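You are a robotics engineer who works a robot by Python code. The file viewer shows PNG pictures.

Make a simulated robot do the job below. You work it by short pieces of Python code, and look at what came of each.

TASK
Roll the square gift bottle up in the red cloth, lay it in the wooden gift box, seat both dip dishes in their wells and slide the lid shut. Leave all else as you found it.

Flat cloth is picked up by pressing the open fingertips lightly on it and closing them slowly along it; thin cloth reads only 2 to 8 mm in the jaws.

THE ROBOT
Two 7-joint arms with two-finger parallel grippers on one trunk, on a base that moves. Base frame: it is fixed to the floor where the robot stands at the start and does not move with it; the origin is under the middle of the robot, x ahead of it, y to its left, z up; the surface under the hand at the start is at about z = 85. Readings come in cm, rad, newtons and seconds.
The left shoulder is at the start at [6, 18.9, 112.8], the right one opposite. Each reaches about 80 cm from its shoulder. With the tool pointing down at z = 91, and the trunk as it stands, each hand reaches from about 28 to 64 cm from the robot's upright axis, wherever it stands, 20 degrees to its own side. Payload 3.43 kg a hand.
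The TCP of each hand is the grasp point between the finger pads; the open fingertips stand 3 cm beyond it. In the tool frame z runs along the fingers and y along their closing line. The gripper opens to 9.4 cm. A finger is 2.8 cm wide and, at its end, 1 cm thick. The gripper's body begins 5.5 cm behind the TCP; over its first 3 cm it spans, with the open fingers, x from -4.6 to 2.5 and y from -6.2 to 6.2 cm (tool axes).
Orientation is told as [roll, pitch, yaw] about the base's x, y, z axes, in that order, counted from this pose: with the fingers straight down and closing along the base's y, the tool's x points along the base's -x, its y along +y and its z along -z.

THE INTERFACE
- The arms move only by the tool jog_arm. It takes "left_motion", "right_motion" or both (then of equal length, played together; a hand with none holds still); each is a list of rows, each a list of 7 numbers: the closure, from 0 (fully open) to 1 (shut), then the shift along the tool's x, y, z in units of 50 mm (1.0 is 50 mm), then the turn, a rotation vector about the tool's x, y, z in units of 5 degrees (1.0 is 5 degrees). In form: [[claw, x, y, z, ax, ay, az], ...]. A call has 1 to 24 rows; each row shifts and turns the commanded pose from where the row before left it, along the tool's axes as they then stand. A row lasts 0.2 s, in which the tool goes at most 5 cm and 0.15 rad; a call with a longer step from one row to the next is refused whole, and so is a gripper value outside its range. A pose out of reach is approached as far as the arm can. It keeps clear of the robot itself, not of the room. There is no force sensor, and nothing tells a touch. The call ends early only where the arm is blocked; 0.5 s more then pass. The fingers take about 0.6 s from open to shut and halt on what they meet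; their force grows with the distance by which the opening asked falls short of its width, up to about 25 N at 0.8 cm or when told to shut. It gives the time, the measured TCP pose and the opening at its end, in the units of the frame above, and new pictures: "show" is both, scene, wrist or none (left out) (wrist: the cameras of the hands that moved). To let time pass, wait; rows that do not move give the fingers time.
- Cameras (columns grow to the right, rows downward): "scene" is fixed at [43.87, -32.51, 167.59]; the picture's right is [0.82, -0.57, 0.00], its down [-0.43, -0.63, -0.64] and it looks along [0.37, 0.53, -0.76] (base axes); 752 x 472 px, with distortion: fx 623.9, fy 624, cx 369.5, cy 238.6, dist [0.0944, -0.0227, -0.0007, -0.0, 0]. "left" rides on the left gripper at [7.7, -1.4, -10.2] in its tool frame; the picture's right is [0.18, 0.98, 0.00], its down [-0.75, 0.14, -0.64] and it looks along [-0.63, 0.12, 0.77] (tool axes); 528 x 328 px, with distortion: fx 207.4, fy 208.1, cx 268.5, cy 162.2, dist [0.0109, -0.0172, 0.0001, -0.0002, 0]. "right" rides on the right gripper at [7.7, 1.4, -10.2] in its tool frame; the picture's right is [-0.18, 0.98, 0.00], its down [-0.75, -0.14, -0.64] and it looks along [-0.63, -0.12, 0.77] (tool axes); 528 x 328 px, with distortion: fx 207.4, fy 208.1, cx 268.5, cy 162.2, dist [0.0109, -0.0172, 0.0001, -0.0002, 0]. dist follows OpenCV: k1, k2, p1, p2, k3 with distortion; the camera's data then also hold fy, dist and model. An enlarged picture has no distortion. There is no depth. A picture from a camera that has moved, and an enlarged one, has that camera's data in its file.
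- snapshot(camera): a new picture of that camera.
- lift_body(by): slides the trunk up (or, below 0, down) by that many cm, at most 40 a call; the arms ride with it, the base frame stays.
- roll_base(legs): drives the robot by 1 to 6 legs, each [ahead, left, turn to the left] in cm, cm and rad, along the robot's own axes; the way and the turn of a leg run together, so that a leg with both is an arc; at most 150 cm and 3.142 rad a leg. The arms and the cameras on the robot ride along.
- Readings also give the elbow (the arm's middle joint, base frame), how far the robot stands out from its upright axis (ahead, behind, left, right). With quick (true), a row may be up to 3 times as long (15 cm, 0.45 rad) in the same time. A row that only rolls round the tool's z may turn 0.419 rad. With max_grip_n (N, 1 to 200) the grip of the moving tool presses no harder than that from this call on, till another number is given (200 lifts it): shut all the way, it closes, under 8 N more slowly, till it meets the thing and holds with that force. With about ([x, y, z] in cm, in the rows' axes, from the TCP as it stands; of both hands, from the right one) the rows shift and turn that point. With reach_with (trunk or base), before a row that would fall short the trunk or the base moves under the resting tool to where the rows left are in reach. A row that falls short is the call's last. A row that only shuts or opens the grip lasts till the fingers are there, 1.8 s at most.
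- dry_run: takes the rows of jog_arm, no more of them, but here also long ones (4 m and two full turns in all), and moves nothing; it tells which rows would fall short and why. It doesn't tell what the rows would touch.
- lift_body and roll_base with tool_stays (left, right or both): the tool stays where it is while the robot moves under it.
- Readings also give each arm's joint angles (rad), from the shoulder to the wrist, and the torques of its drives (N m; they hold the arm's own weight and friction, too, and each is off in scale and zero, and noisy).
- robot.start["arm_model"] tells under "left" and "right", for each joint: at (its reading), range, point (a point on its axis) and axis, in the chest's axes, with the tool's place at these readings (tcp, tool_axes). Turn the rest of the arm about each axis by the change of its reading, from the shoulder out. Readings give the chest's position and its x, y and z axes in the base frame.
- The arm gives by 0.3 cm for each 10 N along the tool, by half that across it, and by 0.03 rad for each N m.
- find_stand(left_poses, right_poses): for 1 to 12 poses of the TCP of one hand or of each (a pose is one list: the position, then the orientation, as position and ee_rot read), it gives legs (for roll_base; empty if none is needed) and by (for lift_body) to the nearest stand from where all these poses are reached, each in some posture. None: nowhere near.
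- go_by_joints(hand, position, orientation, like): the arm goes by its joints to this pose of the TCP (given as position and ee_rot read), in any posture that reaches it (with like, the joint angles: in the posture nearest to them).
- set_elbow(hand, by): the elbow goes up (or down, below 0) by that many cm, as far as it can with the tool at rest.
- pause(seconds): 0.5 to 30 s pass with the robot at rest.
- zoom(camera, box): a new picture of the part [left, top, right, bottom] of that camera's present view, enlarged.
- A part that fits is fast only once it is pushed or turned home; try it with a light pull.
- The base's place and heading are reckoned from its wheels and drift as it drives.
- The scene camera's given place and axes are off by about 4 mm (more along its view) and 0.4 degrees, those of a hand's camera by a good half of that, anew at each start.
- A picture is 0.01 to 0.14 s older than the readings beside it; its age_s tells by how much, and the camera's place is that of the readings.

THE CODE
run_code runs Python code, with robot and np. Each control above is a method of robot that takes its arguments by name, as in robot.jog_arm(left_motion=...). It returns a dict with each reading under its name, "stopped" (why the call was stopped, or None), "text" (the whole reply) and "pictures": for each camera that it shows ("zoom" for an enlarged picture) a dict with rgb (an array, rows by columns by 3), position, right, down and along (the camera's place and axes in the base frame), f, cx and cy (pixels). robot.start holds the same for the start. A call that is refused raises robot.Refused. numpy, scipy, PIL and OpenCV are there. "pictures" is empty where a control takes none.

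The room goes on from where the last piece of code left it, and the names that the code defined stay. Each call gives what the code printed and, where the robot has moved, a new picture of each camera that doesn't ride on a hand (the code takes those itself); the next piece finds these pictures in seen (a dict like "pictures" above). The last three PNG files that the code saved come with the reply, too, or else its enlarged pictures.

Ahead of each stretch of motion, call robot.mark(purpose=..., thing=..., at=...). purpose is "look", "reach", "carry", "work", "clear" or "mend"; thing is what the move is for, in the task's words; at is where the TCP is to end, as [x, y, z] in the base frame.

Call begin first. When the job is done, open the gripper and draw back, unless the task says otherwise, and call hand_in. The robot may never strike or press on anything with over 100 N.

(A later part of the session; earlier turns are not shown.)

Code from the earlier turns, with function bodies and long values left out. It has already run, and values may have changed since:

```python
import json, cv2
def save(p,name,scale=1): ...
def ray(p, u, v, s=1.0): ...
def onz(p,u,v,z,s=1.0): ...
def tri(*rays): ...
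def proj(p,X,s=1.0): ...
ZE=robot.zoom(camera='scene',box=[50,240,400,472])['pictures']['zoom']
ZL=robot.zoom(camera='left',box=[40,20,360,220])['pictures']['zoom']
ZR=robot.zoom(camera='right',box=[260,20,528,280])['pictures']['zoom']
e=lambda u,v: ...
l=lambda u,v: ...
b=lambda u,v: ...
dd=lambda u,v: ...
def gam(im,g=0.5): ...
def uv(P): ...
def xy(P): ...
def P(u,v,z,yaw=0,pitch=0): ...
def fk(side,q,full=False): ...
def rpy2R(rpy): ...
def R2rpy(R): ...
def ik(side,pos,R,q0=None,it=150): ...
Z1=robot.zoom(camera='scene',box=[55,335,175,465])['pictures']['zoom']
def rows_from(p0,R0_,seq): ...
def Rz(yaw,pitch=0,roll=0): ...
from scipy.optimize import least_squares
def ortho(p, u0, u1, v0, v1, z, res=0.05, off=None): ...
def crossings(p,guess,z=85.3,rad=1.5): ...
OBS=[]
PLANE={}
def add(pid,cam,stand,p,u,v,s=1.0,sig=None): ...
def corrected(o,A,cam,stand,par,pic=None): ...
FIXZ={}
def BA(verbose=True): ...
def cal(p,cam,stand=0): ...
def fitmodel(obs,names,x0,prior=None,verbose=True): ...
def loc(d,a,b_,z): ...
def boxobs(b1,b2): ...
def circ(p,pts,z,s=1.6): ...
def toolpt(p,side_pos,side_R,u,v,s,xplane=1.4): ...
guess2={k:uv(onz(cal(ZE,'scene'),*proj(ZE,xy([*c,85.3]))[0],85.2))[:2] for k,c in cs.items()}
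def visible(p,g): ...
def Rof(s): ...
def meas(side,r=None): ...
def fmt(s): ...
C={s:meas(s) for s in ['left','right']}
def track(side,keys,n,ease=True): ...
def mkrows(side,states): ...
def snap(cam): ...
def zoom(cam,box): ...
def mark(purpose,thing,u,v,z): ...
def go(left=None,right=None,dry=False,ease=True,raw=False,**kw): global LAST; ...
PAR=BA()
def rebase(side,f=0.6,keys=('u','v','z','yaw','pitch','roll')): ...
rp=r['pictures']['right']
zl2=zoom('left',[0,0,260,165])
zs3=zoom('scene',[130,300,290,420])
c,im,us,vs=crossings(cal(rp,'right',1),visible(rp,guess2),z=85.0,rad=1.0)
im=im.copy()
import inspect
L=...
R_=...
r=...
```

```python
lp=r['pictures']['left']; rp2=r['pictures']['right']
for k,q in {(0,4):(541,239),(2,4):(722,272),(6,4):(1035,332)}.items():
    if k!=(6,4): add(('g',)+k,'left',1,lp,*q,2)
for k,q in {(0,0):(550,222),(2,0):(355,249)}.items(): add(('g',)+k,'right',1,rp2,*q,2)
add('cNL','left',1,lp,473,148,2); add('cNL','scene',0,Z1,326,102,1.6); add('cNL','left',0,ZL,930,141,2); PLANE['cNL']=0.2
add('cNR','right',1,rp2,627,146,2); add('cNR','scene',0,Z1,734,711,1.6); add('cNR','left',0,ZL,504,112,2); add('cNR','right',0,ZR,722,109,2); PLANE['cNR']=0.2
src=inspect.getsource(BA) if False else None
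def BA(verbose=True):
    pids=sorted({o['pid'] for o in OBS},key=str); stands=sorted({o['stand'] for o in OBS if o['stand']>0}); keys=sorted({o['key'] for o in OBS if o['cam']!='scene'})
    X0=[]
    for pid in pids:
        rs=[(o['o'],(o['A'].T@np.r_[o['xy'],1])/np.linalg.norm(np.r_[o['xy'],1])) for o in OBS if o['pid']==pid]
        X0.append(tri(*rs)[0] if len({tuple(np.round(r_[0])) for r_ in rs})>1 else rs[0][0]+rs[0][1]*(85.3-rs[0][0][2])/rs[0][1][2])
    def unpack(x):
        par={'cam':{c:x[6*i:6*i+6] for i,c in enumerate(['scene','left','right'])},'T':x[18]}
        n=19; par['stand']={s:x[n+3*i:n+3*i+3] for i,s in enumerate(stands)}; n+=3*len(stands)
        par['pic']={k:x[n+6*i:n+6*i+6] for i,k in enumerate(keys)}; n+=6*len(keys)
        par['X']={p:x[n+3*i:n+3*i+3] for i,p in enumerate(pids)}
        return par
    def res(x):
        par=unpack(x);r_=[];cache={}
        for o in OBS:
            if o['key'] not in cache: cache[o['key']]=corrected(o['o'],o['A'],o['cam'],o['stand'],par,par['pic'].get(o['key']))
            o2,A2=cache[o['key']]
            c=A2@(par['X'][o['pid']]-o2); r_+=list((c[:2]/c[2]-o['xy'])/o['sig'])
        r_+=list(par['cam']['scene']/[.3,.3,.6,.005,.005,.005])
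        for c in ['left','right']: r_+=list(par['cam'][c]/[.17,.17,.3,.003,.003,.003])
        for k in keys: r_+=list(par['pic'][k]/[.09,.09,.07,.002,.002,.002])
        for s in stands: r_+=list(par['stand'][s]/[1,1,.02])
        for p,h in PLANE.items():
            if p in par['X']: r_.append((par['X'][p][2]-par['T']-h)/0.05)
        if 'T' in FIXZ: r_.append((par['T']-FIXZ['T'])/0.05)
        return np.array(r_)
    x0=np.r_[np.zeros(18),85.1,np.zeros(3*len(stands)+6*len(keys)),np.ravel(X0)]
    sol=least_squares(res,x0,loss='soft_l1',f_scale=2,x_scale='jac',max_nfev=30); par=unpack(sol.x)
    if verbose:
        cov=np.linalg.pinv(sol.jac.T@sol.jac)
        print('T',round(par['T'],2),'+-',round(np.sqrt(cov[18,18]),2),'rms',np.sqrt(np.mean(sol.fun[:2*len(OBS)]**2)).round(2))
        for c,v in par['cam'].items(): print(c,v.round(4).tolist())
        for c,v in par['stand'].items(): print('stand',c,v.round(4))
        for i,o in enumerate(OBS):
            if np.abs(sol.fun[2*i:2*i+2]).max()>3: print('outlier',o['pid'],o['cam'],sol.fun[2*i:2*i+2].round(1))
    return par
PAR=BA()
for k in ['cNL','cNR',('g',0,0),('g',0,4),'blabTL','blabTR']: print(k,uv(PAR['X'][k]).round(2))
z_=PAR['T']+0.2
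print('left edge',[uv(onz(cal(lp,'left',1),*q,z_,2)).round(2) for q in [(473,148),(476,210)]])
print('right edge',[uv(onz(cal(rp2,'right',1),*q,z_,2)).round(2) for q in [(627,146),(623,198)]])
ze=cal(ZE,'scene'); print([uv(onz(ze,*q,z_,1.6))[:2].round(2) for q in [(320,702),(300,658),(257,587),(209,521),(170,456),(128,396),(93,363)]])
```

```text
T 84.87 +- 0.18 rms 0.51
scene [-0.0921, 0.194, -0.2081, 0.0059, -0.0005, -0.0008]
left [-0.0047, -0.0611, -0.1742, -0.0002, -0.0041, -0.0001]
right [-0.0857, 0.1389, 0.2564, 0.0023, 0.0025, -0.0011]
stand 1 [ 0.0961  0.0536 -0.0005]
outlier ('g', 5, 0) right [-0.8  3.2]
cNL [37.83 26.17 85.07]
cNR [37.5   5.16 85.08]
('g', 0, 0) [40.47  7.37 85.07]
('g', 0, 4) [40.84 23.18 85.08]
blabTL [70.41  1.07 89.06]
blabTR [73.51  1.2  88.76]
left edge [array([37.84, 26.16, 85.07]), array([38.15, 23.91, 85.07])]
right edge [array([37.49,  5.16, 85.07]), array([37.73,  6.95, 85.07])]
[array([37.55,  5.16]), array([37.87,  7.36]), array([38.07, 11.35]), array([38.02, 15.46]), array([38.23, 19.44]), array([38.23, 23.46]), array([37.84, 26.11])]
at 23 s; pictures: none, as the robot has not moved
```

```python
r=go(left=[(3,dict(u=40.9,z=88.4)),(6,dict(z=87.85))],right=[(3,dict(u=40.7,z=88.5)),(6,dict(z=87.95))],show='wrist')
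if r:
    save(zoom('left',[190,60,350,170]),'a.png',2); save(zoom('right',[190,60,350,170]),'b.png',2); print(r['text'])
```

```text
t 24.1 stopped None
left cmd  u=40.90 v=23.30 z=87.85 yaw=-90.00 pitch=0.00 roll=0.00 gap=4.00
left meas u=40.75 v=23.14 z=87.99 yaw=-89.93 pitch=0.17 roll=-0.00 gap=4.06 tq [-0.6, -5.78, -3.79, -0.35, 0.0, 0.1, 0.0]
right cmd  u=40.70 v=7.60 z=87.95 yaw=90.00 pitch=0.00 roll=0.00 gap=4.00
right meas u=40.76 v=7.68 z=88.06 yaw=89.80 pitch=-0.00 roll=0.17 gap=4.01 tq [0.37, -4.03, -5.09, -0.21, 0.02, 0.07, 0.01]
t: 24.1
left_position: [37.13, 28.59, 87.99]
left_ee_rot: [-0.003, 0.0, -1.43]
left_finger_gap: 4.06
left_joint angles: [-0.433, 0.36, 0.862, 2.114, -0.003, -0.192, -1.129]
left_joint torques: [-0.6, -5.78, -3.79, -0.35, 0.0, 0.1, 0.0]
left_elbow: [38.75, 28.04, 135.84]
right_position: [39.29, 13.28, 88.06]
right_ee_rot: [0.0, -0.003, 1.707]
right_finger_gap: 4.01
right_joint angles: [-0.651, 0.414, 0.784, 2.063, -0.014, -0.12, -0.904]
right_joint torques: [0.37, -4.03, -5.09, -0.21, 0.02, 0.07, 0.01]
right_elbow: [39.52, 12.78, 136.01]
left joints allow a turn about the tool's z of: [4.189, -0.524]
right joints allow a turn about the tool's z of: [0.698, -4.189]
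trunk travel left (down, up): [-76.0, 23.0]
robot x, y, heading: [14.7, 14.9, 0.138]
stands out: [33.0, 25.1, 27.6, 28.0]
chest position: [14.69, 15.01, 118.91]
chest axes: [[0.9906, 0.1368, -0.0003], [-0.1368, 0.9906, -0.0003], [0.0003, 0.0003, 1.0]]
at 24 s; pictures: scene, a.png, b.png
```

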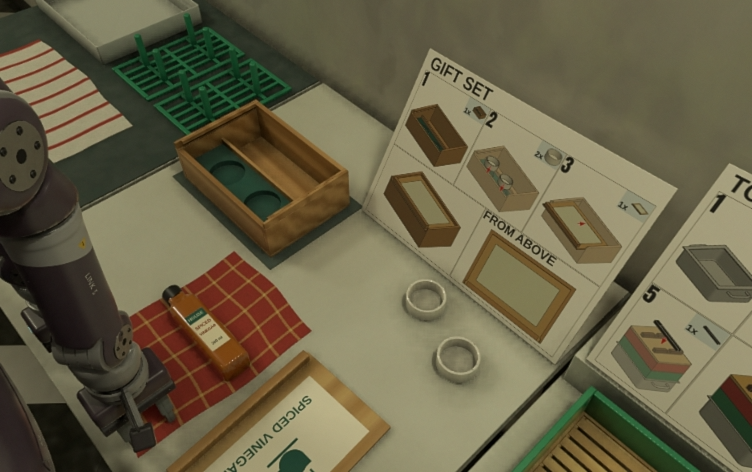

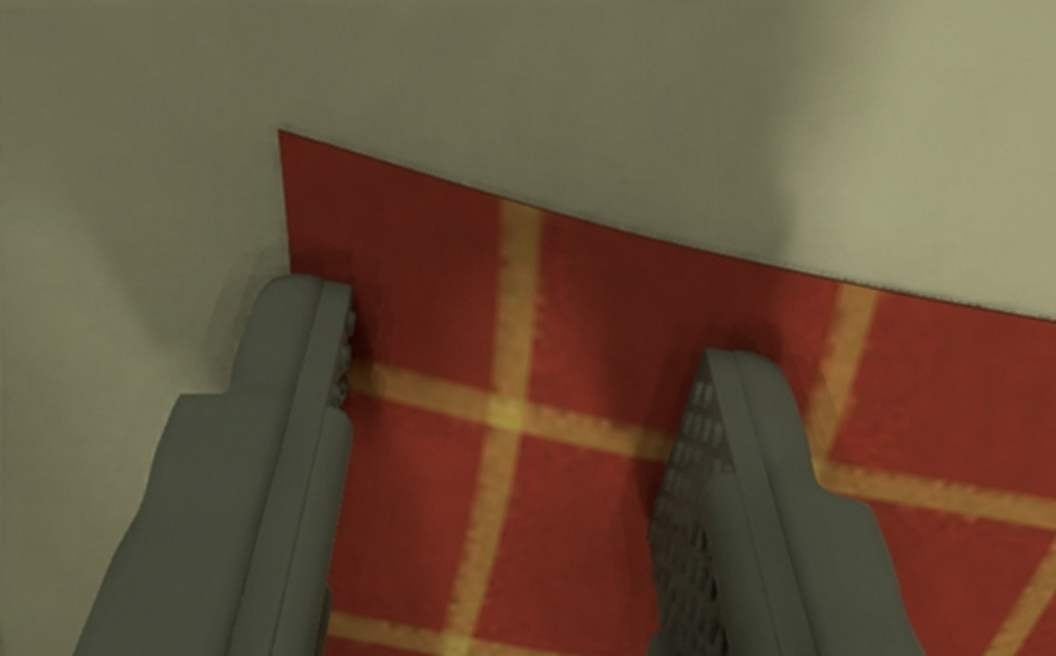

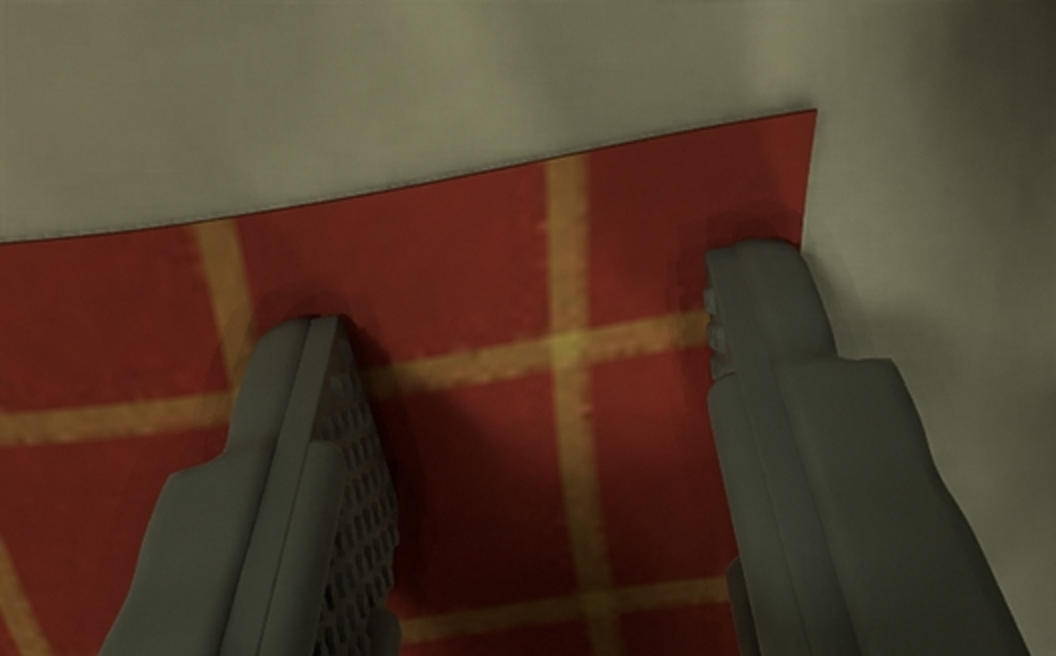

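```python
mark('work','red cloth',42.7,7.6,88.0)
def lin(side,n,**k):
    s0=C[side]; out=[]
    for i in range(1,n+1):
        d=dict(s0)
        for kk,vv in k.items(): d[kk]=s0[kk]+(vv-s0[kk])*i/n
        out.append(d)
    return out
Ls=lin('left',9,u=42.8,gap=0.0,z=87.9); Rs=lin('right',9,u=42.6,gap=0.0,z=88.0)
Ls+= [dict(Ls[-1])]*2; Rs+=[dict(Rs[-1])]*2
r=go(left=Ls,right=Rs,raw=True,show='wrist')
if r:
    save(zoom('left',[150,50,390,200]),'a.png',2); save(zoom('right',[150,50,390,200]),'b.png',2); save(zoom('scene',[60,290,300,470]),'c.png',1.6)
```

```text
t 26.4 stopped None
left cmd  u=42.80 v=23.30 z=87.90 yaw=-90.00 pitch=0.00 roll=0.00 gap=0.00
left meas u=42.57 v=23.10 z=88.18 yaw=-90.16 pitch=0.34 roll=0.12 gap=0.22 tq [0.0, -7.83, -5.36, -0.71, 0.11, -0.19, -0.01]
right cmd  u=42.60 v=7.60 z=88.00 yaw=90.00 pitch=0.00 roll=0.00 gap=0.00
right meas u=42.68 v=7.62 z=87.99 yaw=90.03 pitch=-0.11 roll=0.00 gap=0.67 tq [-0.09, -5.7, -7.63, -0.63, 0.11, -0.2, -0.03]
at 26 s; pictures: scene, a.png, b.png, c.png
```

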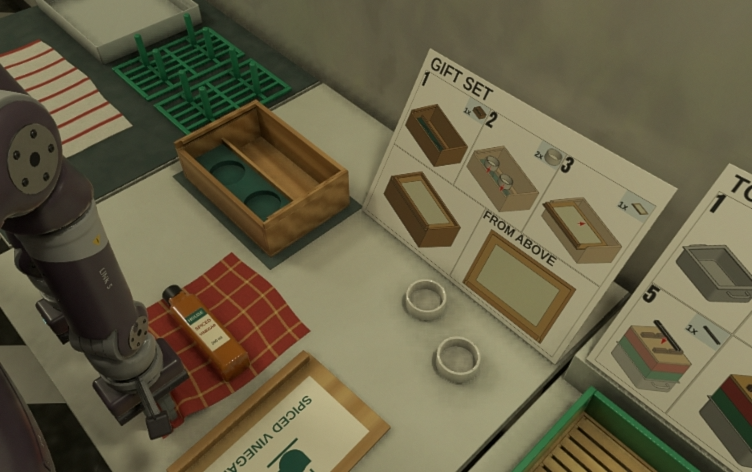

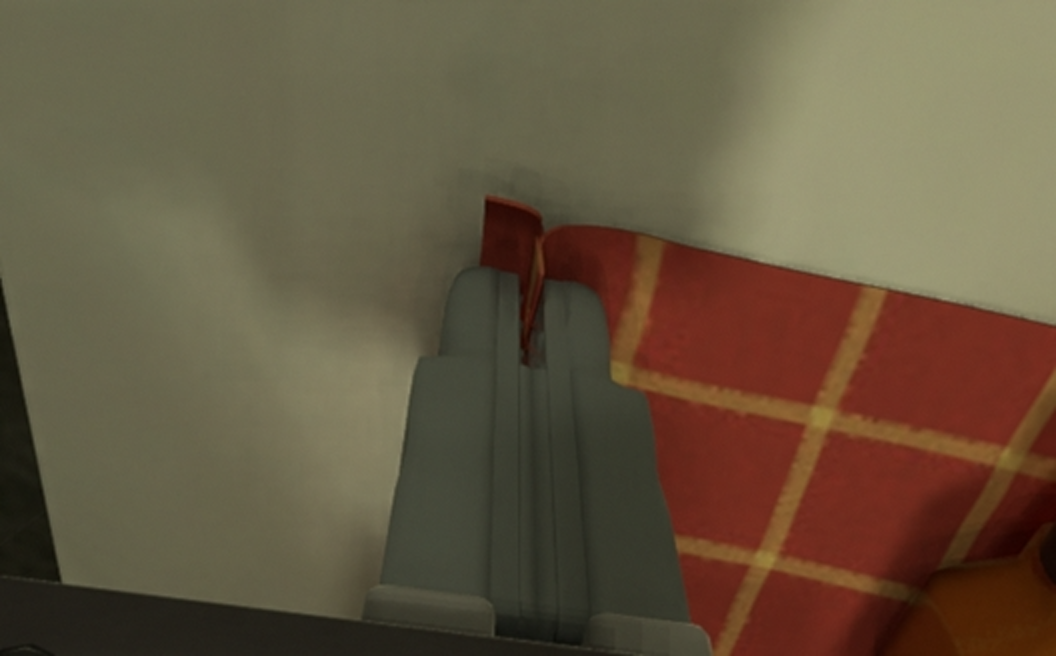

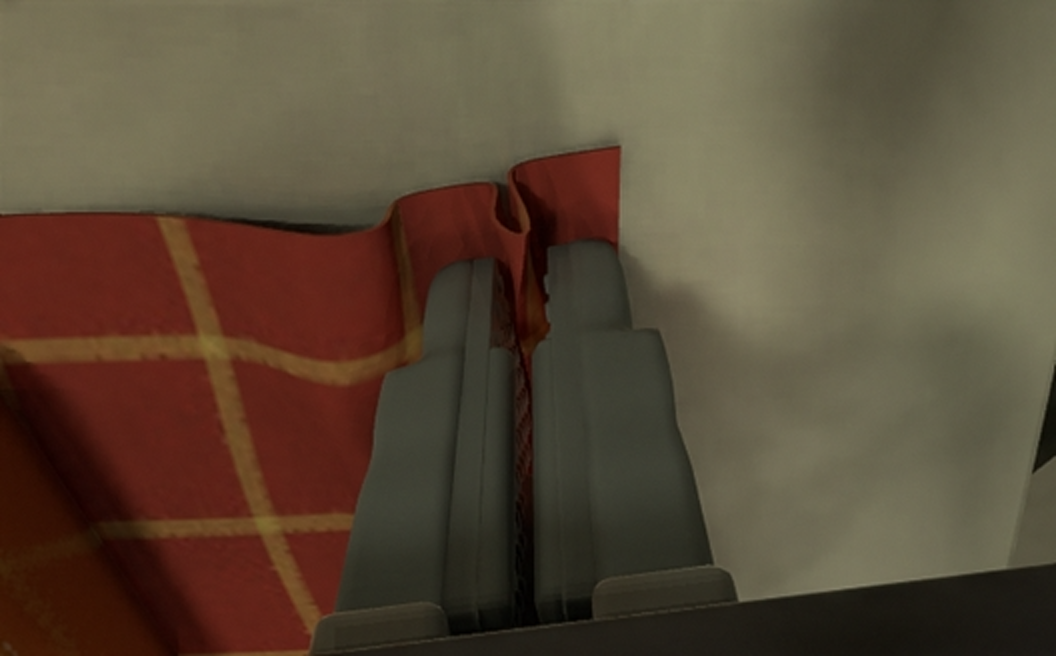

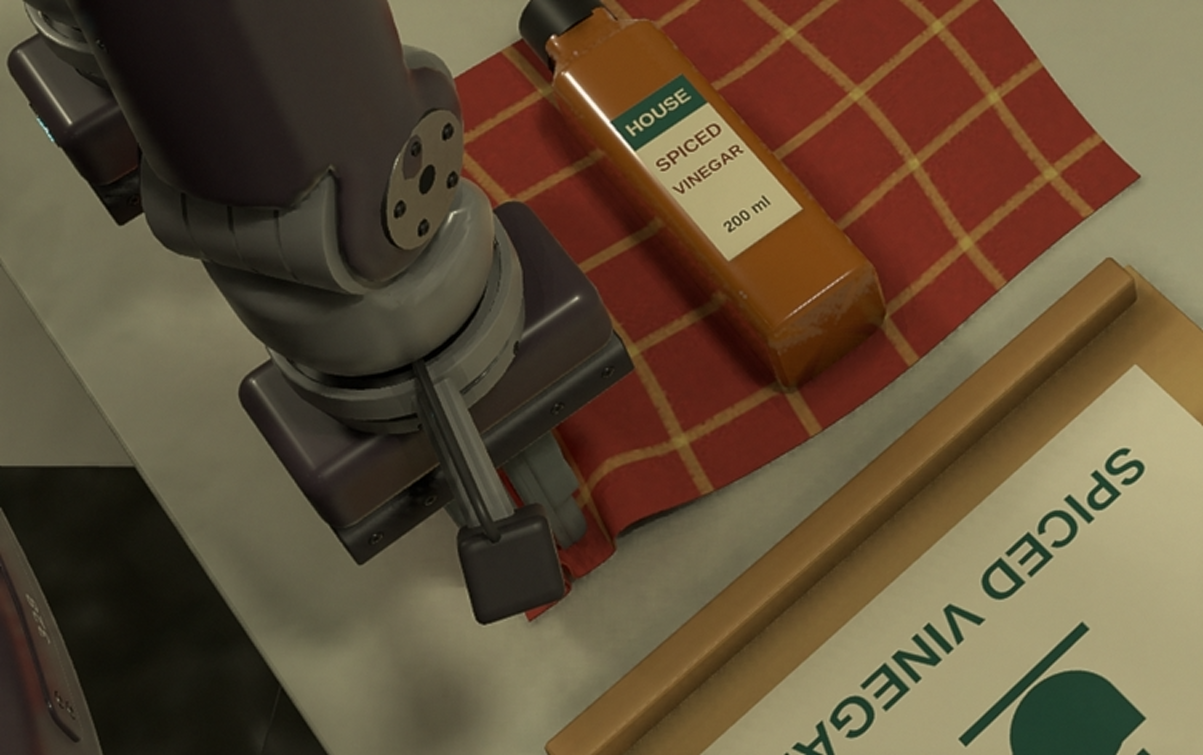

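```python
mark('work','red cloth',39.0,7.6,89.3)
r=go(left=[(2,dict(u=42.6,z=88.6)),(9,dict(u=39.6,z=89.3))],right=[(2,dict(u=42.3,z=88.7)),(9,dict(u=38.9,z=89.4))],show='wrist')
if r:
    save(r['pictures']['left'],'a.png',2); save(r['pictures']['right'],'b.png',2); zs4=zoom('scene',[60,250,320,470]); save(zs4,'c.png',1.6)
```

```text
t 29.1 stopped None
left cmd  u=39.60 v=23.30 z=89.30 yaw=-90.00 pitch=0.00 roll=0.00 gap=0.00
left meas u=39.42 v=23.17 z=89.33 yaw=-90.16 pitch=0.34 roll=0.00 gap=0.22 tq [-0.01, -7.47, -5.26, 0.23, 0.06, 0.12, -0.01]
right cmd  u=38.90 v=7.60 z=89.40 yaw=90.00 pitch=0.00 roll=0.00 gap=0.00
right meas u=38.97 v=7.47 z=89.33 yaw=90.03 pitch=-0.06 roll=0.00 gap=0.66 tq [-0.23, -5.87, -7.77, -0.05, 0.09, 0.05, -0.06]
at 29 s; pictures: scene, a.png, b.png, c.png
```

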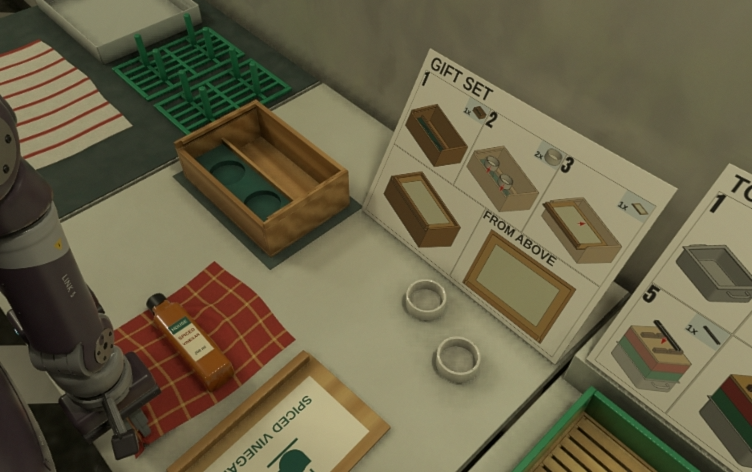

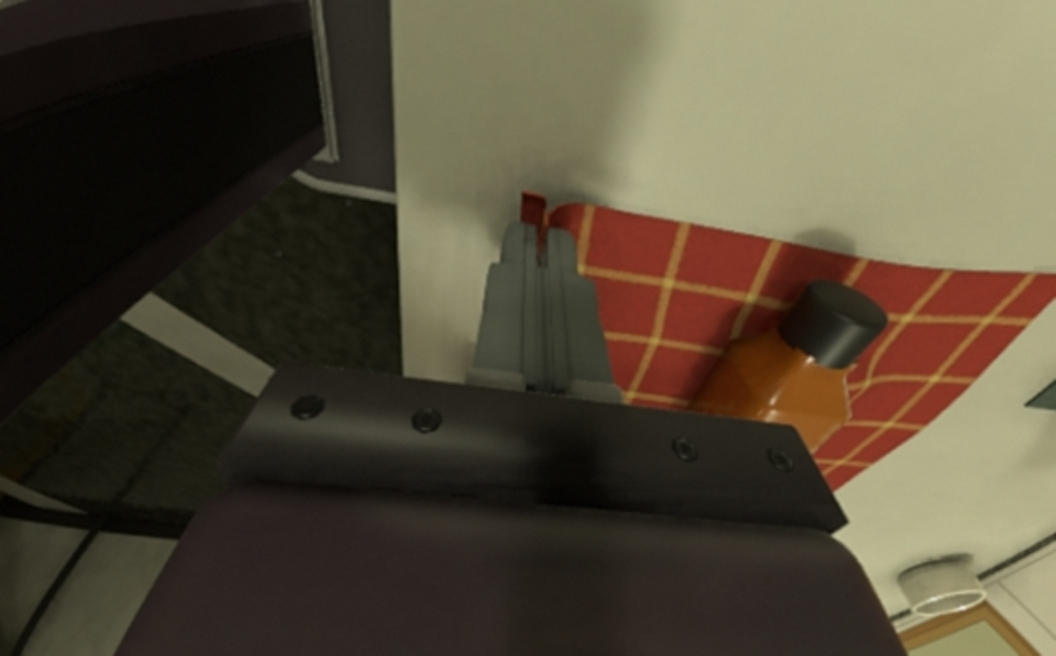

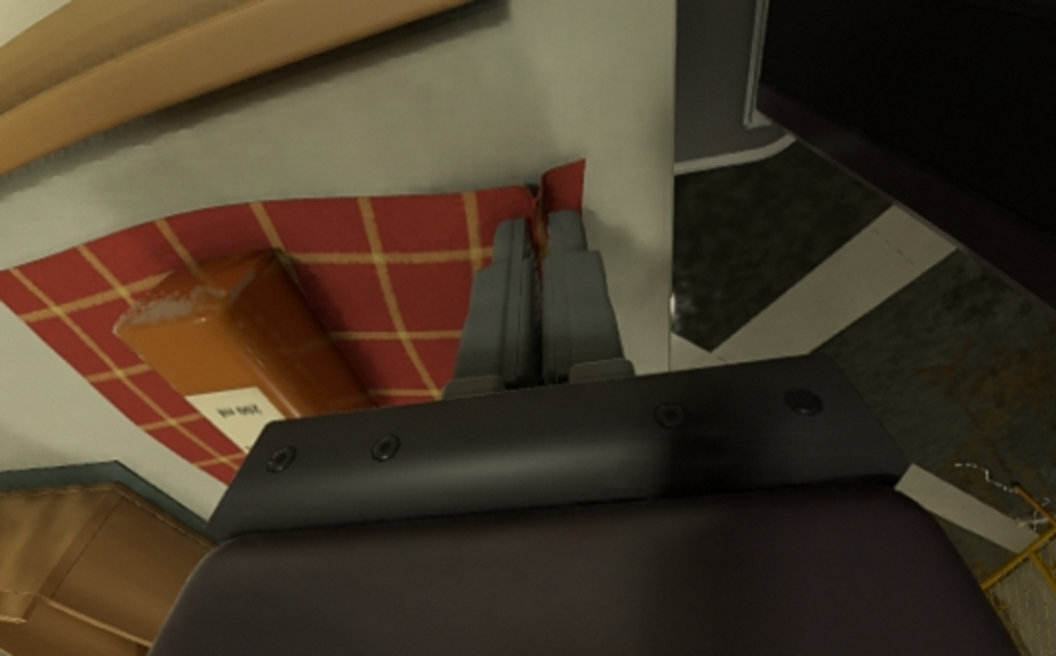

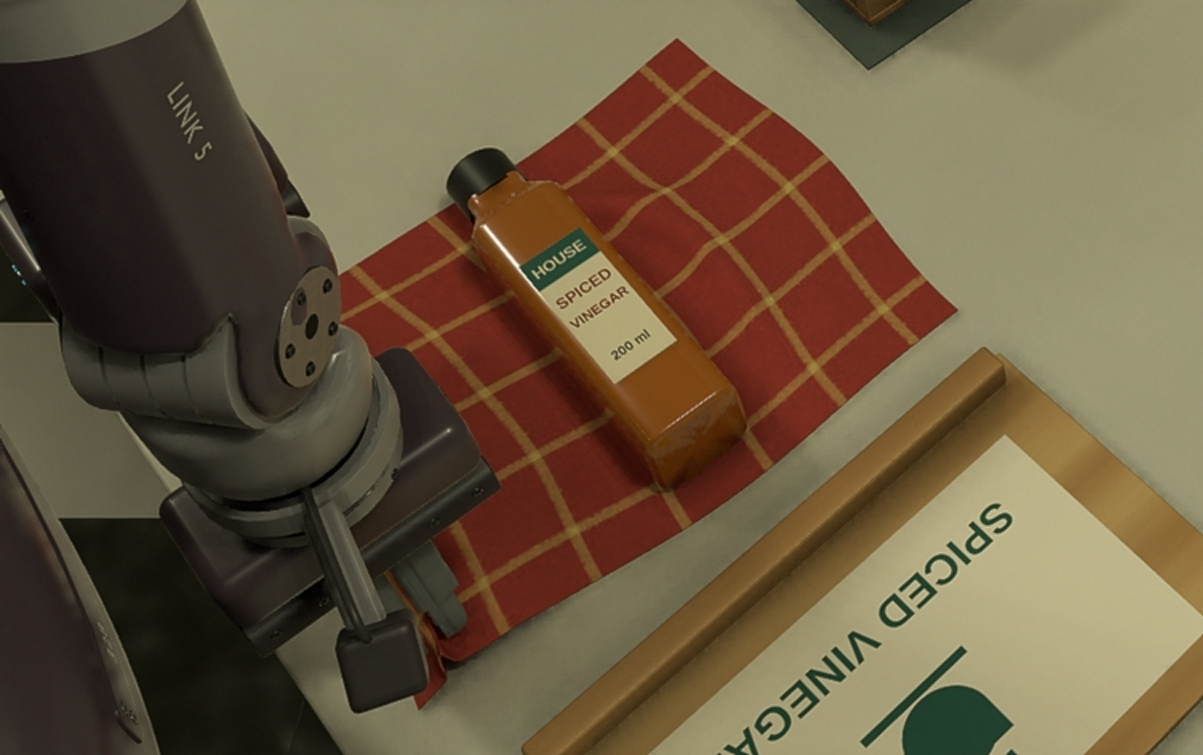

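```python
z4=cal(zs4,'scene')
for z in [89.2,89.5]:
    print(z,[uv(onz(z4,*q,z,1.6))[:2].round(2) for q in [(520,267),(581,227),(678,339),(614,383)]])
print('bottom corners',[uv(onz(z4,*q,85.3,1.6))[:2].round(2) for q in [(666,489),(746,432)]])
print('far corners',[uv(onz(z4,*q,85.07,1.6))[:2].round(2) for q in [(678,39),(958,311),(828,152)]])
print('grid',[uv(onz(z4,*q,85.07,1.6))[:2].round(2) for q in [(486,587),(574,531),(748,423),(816,370),(879,306)]])
pr=cal(r['pictures']['right'],'right',1)
for z in [89.2,89.5]: print([uv(onz(pr,*q,z,2))[:2].round(2) for q in [(186,396),(254,388)]])
print(tri(ray(z4,614,383,1.6),ray(pr,254,388,2)),tri(ray(z4,678,339,1.6),ray(pr,186,396,2)))
```

```text
89.2 [array([49.99, 17.03]), array([52.96, 17.01]), array([52.96,  9.62]), array([49.91,  9.66])]
89.5 [array([49.95, 16.82]), array([52.9, 16.8]), array([52.9 ,  9.43]), array([49.87,  9.48])]
bottom corners [array([49.38,  6.43]), array([53.29,  6.35])]
far corners [array([62.91, 25.98]), array([63.5 ,  5.03]), array([64.32, 15.73])]
grid [array([41.75,  7.85]), array([45.62,  7.53]), array([53.63,  6.76]), array([57.22,  6.87]), array([61.11,  7.57])]
[array([52.84,  9.47]), array([50.05,  9.53])]
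[array([52.39,  9.19]), array([49.68,  9.25])]
(array([48.1 , 16.35, 89.34]), [0.07, 0.07]) (array([51.13, 16.88, 89.13]), [0.05, 0.05])
at 29 s; pictures: none, as the robot has not moved
```

```python
def flap(side,Rr,du,dz,n1=12,n2=10):
    s0=C[side]; out=[]
    a0=np.arctan2(s0['z']+dz-3-85.2,49.1-(s0['u']+du)); r0=np.hypot(s0['z']+dz-3-85.2,49.1-(s0['u']+du))
    pts=[]
    for t in np.linspace(0,1,60):
        a=a0+(np.pi/2-a0)*t; rr=r0+(Rr-r0)*min(1,t*3)
        pts.append((49.1-rr*np.cos(a),85.2+rr*np.sin(a)))
    R2=Rr-4.35
    for t in np.linspace(0,1,40)[1:]:
        a=np.pi/2-t*np.radians(79); rr=R2+0.25*t
        pts.append((49.1+rr*np.cos(a),89.55+rr*np.sin(a)))
    pts=np.array(pts); sl=np.r_[0,np.cumsum(np.linalg.norm(np.diff(pts,axis=0),axis=1))]
    n=22
    for i in range(1,n+1):
        t=i/n; s=sl[-1]*(0.45*t+0.55*(0.5-0.5*np.cos(np.pi*t)))
        d=dict(s0); d['u']=np.interp(s,sl,pts[:,0])-du; d['z']=np.interp(s,sl,pts[:,1])+3-dz; out.append(d)
    return out
Ls=flap('left',9.25,-0.18,0.05); Rs=flap('right',9.7,0.07,-0.07)
print([(round(s['u'],1),round(s['z'],1)) for s in Rs])
mark('work','red cloth',Rs[-1]['u'],7.6,Rs[-1]['z'])
r=go(left=Ls,right=Rs,raw=True,show='wrist')
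if r:
    save(r['pictures']['left'],'a.png',2); save(r['pictures']['right'],'b.png',2); zs4=zoom('scene',[90,250,320,430]); save(zs4,'c.png',1.6)
```

```text
[(np.float64(39.0), np.float64(89.9)), (np.float64(39.2), np.float64(90.5)), (np.float64(39.5), np.float64(91.2)), (np.float64(39.8), np.float64(92.0)), (np.float64(40.3), np.float64(92.8)), (np.float64(40.9), np.float64(93.6)), (np.float64(41.6), np.float64(94.5)), (np.float64(42.5), np.float64(95.4)), (np.float64(43.4), np.float64(96.2)), (np.float64(44.5), np.float64(96.9)), (np.float64(45.7), np.float64(97.4)), (np.float64(47.0), np.float64(97.7)), (np.float64(48.2), np.float64(97.9)), (np.float64(49.5), np.float64(98.0)), (np.float64(50.7), np.float64(97.8)), (np.float64(51.7), np.float64(97.3)), (np.float64(52.6), np.float64(96.8)), (np.float64(53.3), np.float64(96.1)), (np.float64(53.8), np.float64(95.4)), (np.float64(54.2), np.float64(94.8)), (np.float64(54.4), np.float64(94.2)), (np.float64(54.5), np.float64(93.7))]
t 33.9 stopped None
left cmd  u=54.34 v=23.30 z=93.48 yaw=-90.00 pitch=0.00 roll=0.00 gap=0.00
left meas u=54.27 v=23.13 z=93.51 yaw=-90.16 pitch=0.06 roll=0.00 gap=0.22 tq [0.26, -11.13, -7.39, -2.24, -0.06, -0.05, 0.05]
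right cmd  u=54.53 v=7.60 z=93.69 yaw=90.00 pitch=0.00 roll=0.00 gap=0.00
right meas u=54.55 v=7.48 z=93.68 yaw=90.03 pitch=-0.06 roll=0.00 gap=0.66 tq [-0.24, -8.65, -10.19, -1.48, -0.03, -0.05, 0.03]
at 34 s; pictures: scene, a.png, b.png, c.png
```

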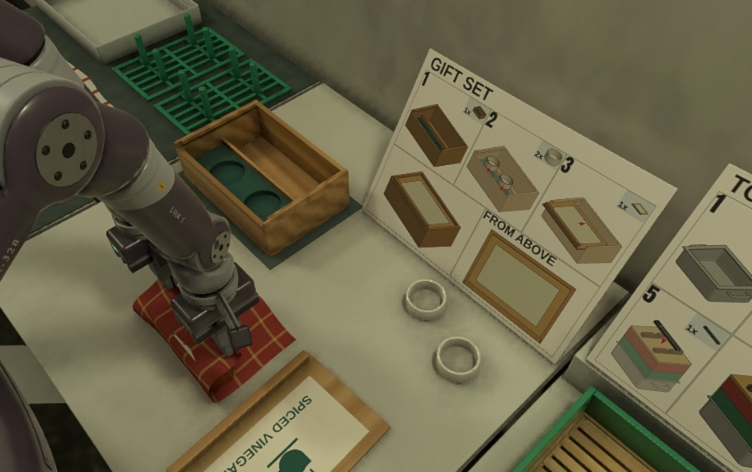

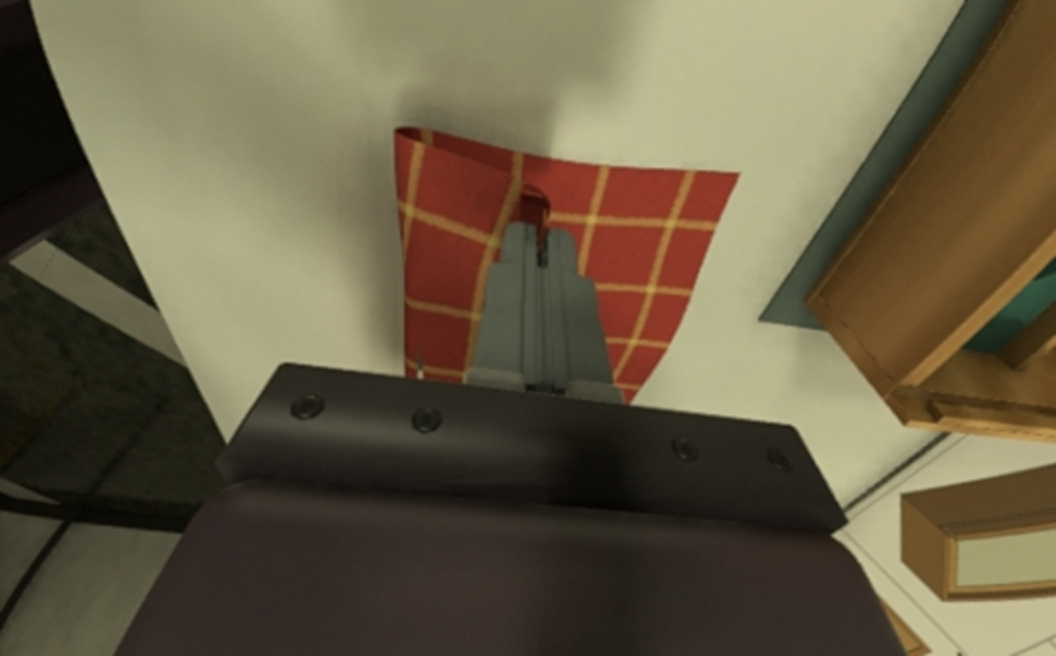

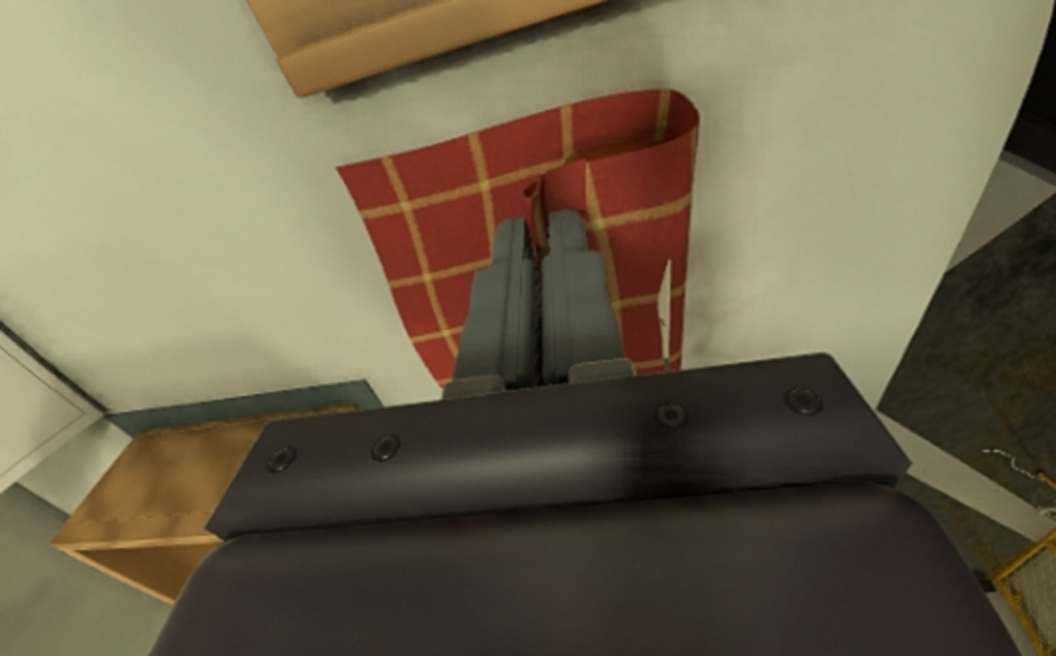

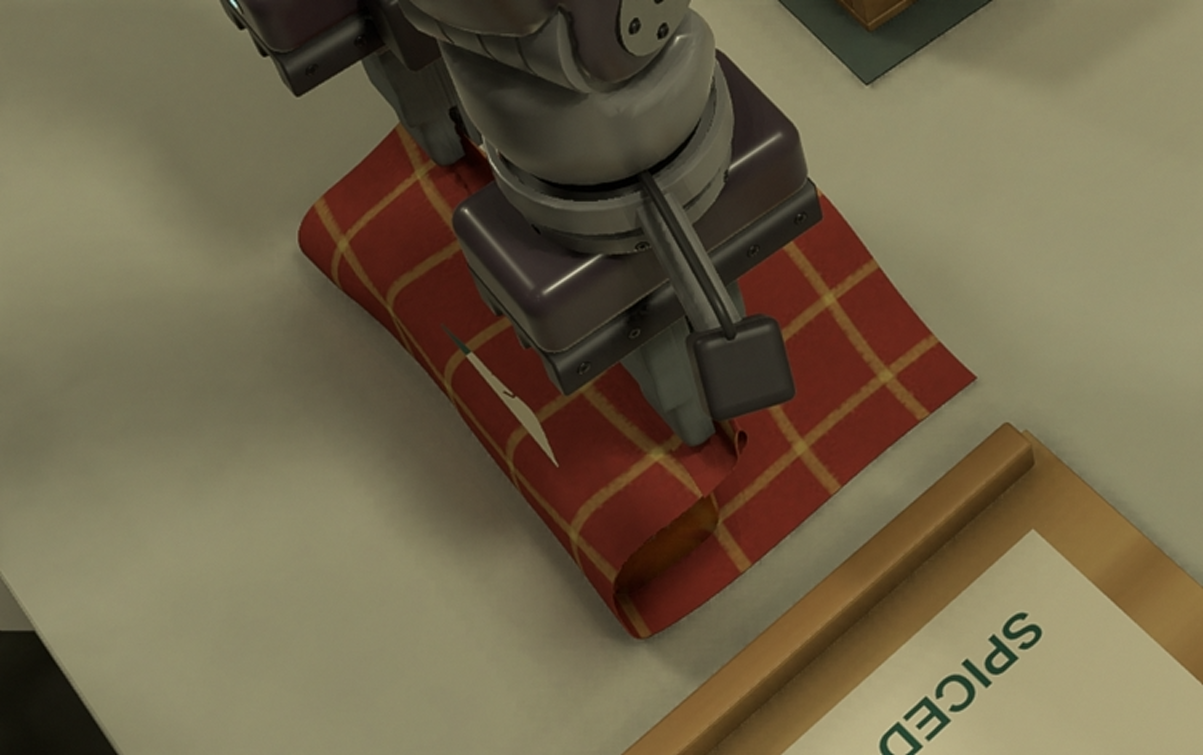

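```python
z4=cal(zs4,'scene')
print('far corner',uv(onz(z4,976,378,85.07,1.6)).round(2),'grid',[uv(onz(z4,*q,85.07,1.6))[:2].round(2) for q in [(722,520),(802,447),(884,377)]])
print('label corner',uv(onz(z4,557,466,89.3,1.6)).round(2),uv(onz(z4,445,325,89.3,1.6)).round(2))
pr=cal(r['pictures']['right'],'right',1)
print(uv(tri(ray(z4,557,466,1.6),ray(pr,670,259,2))[0]))
save(gam(zoom('scene',[190,335,265,410])['rgb'],0.7),'a.png',1.6)
save(gam(zoom('right',[220,30,380,170])['rgb'],0.7),'b.png',2)
save(gam(zoom('left',[170,50,330,200])['rgb'],0.7),'c.png',2)
```

```text
far corner [63.52  5.04 85.07] grid [array([53.57,  6.55]), array([57.28,  7.  ]), array([61.12,  7.31])]
label corner [49.9   9.61 89.3 ] [50.04 16.9  89.3 ]
[49.88462492  9.55034536 89.51      ]
at 34 s; pictures: a.png, b.png, c.png
```

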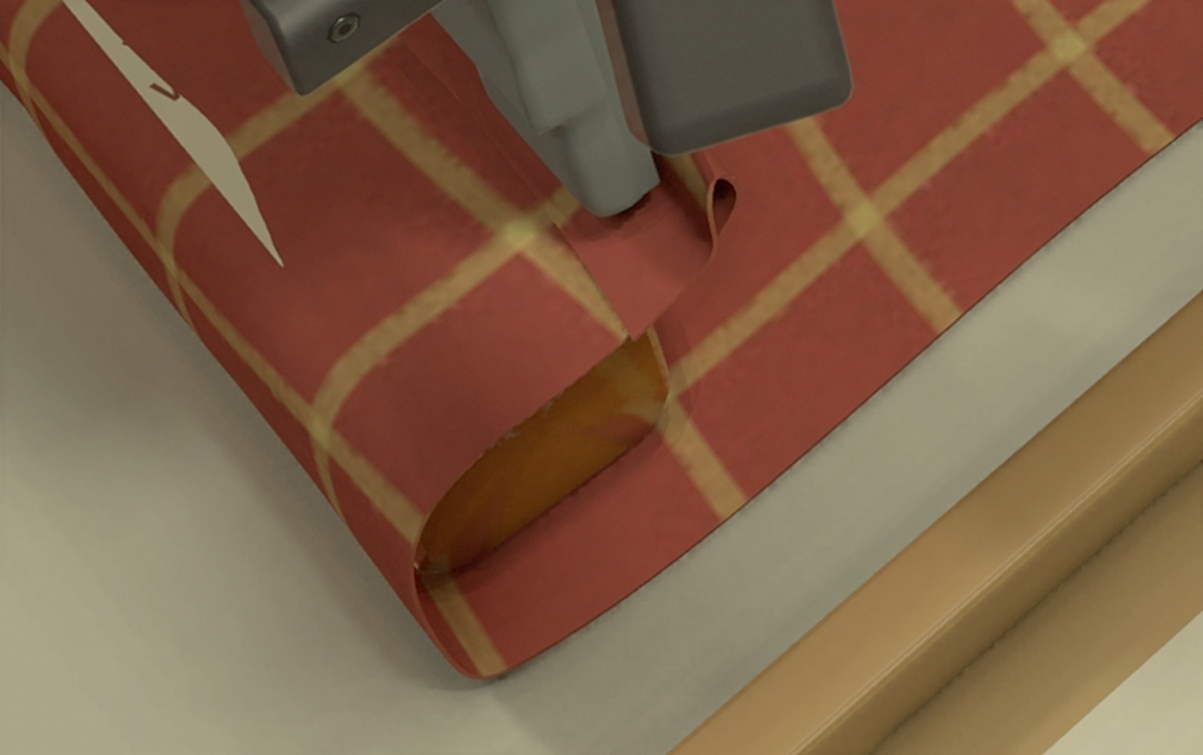

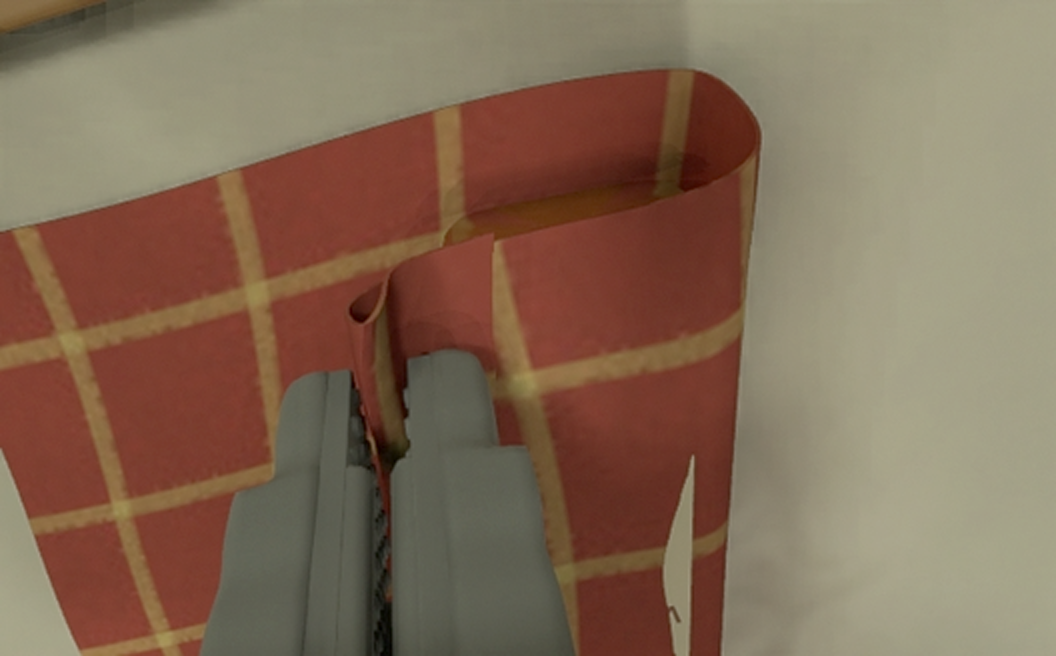

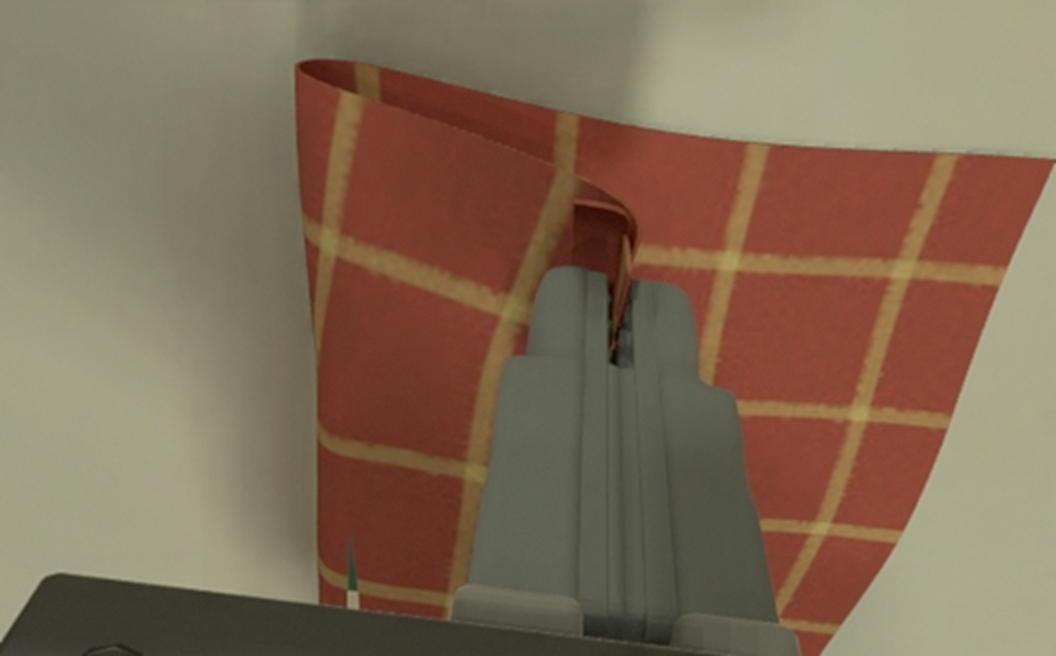

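```python
mark('work','red cloth',58.2,7.6,92.6)
r=go(left=[(2,dict(gap=1.2,u=54.5,z=93.35)),(4,dict(gap=1.6,u=54.8)),(8,dict(gap=2.4,u=57.0,z=93.0)),(10,dict(u=57.8,z=92.3))],
     right=[(2,dict(gap=1.4,u=54.7,z=93.55)),(4,dict(gap=1.8,u=55.0)),(8,dict(gap=2.4,u=57.3,z=93.2)),(10,dict(u=58.1,z=92.4))],show='wrist')
if r:
    save(gam(zoom('scene',[120,270,300,410])['rgb'],0.7),'a.png',1.6)
    save(gam(zoom('right',[180,30,420,200])['rgb'],0.7),'b.png',2)
    save(gam(zoom('left',[120,30,360,200])['rgb'],0.7),'c.png',2)
```

```text
t 36.5 stopped None
left cmd  u=57.80 v=23.30 z=92.30 yaw=-90.00 pitch=0.00 roll=0.00 gap=2.40
left meas u=57.78 v=23.26 z=92.27 yaw=-90.28 pitch=0.29 roll=-0.11 gap=2.40 tq [-0.15, -12.25, -7.73, -2.69, -0.06, -0.07, 0.06]
right cmd  u=58.10 v=7.60 z=92.40 yaw=90.00 pitch=0.00 roll=0.00 gap=2.40
right meas u=58.20 v=7.60 z=92.21 yaw=90.03 pitch=-0.23 roll=0.29 gap=2.31 tq [-0.31, -9.5, -10.45, -1.92, -0.04, -0.09, 0.03]
at 36 s; pictures: scene, a.png, b.png, c.png
```

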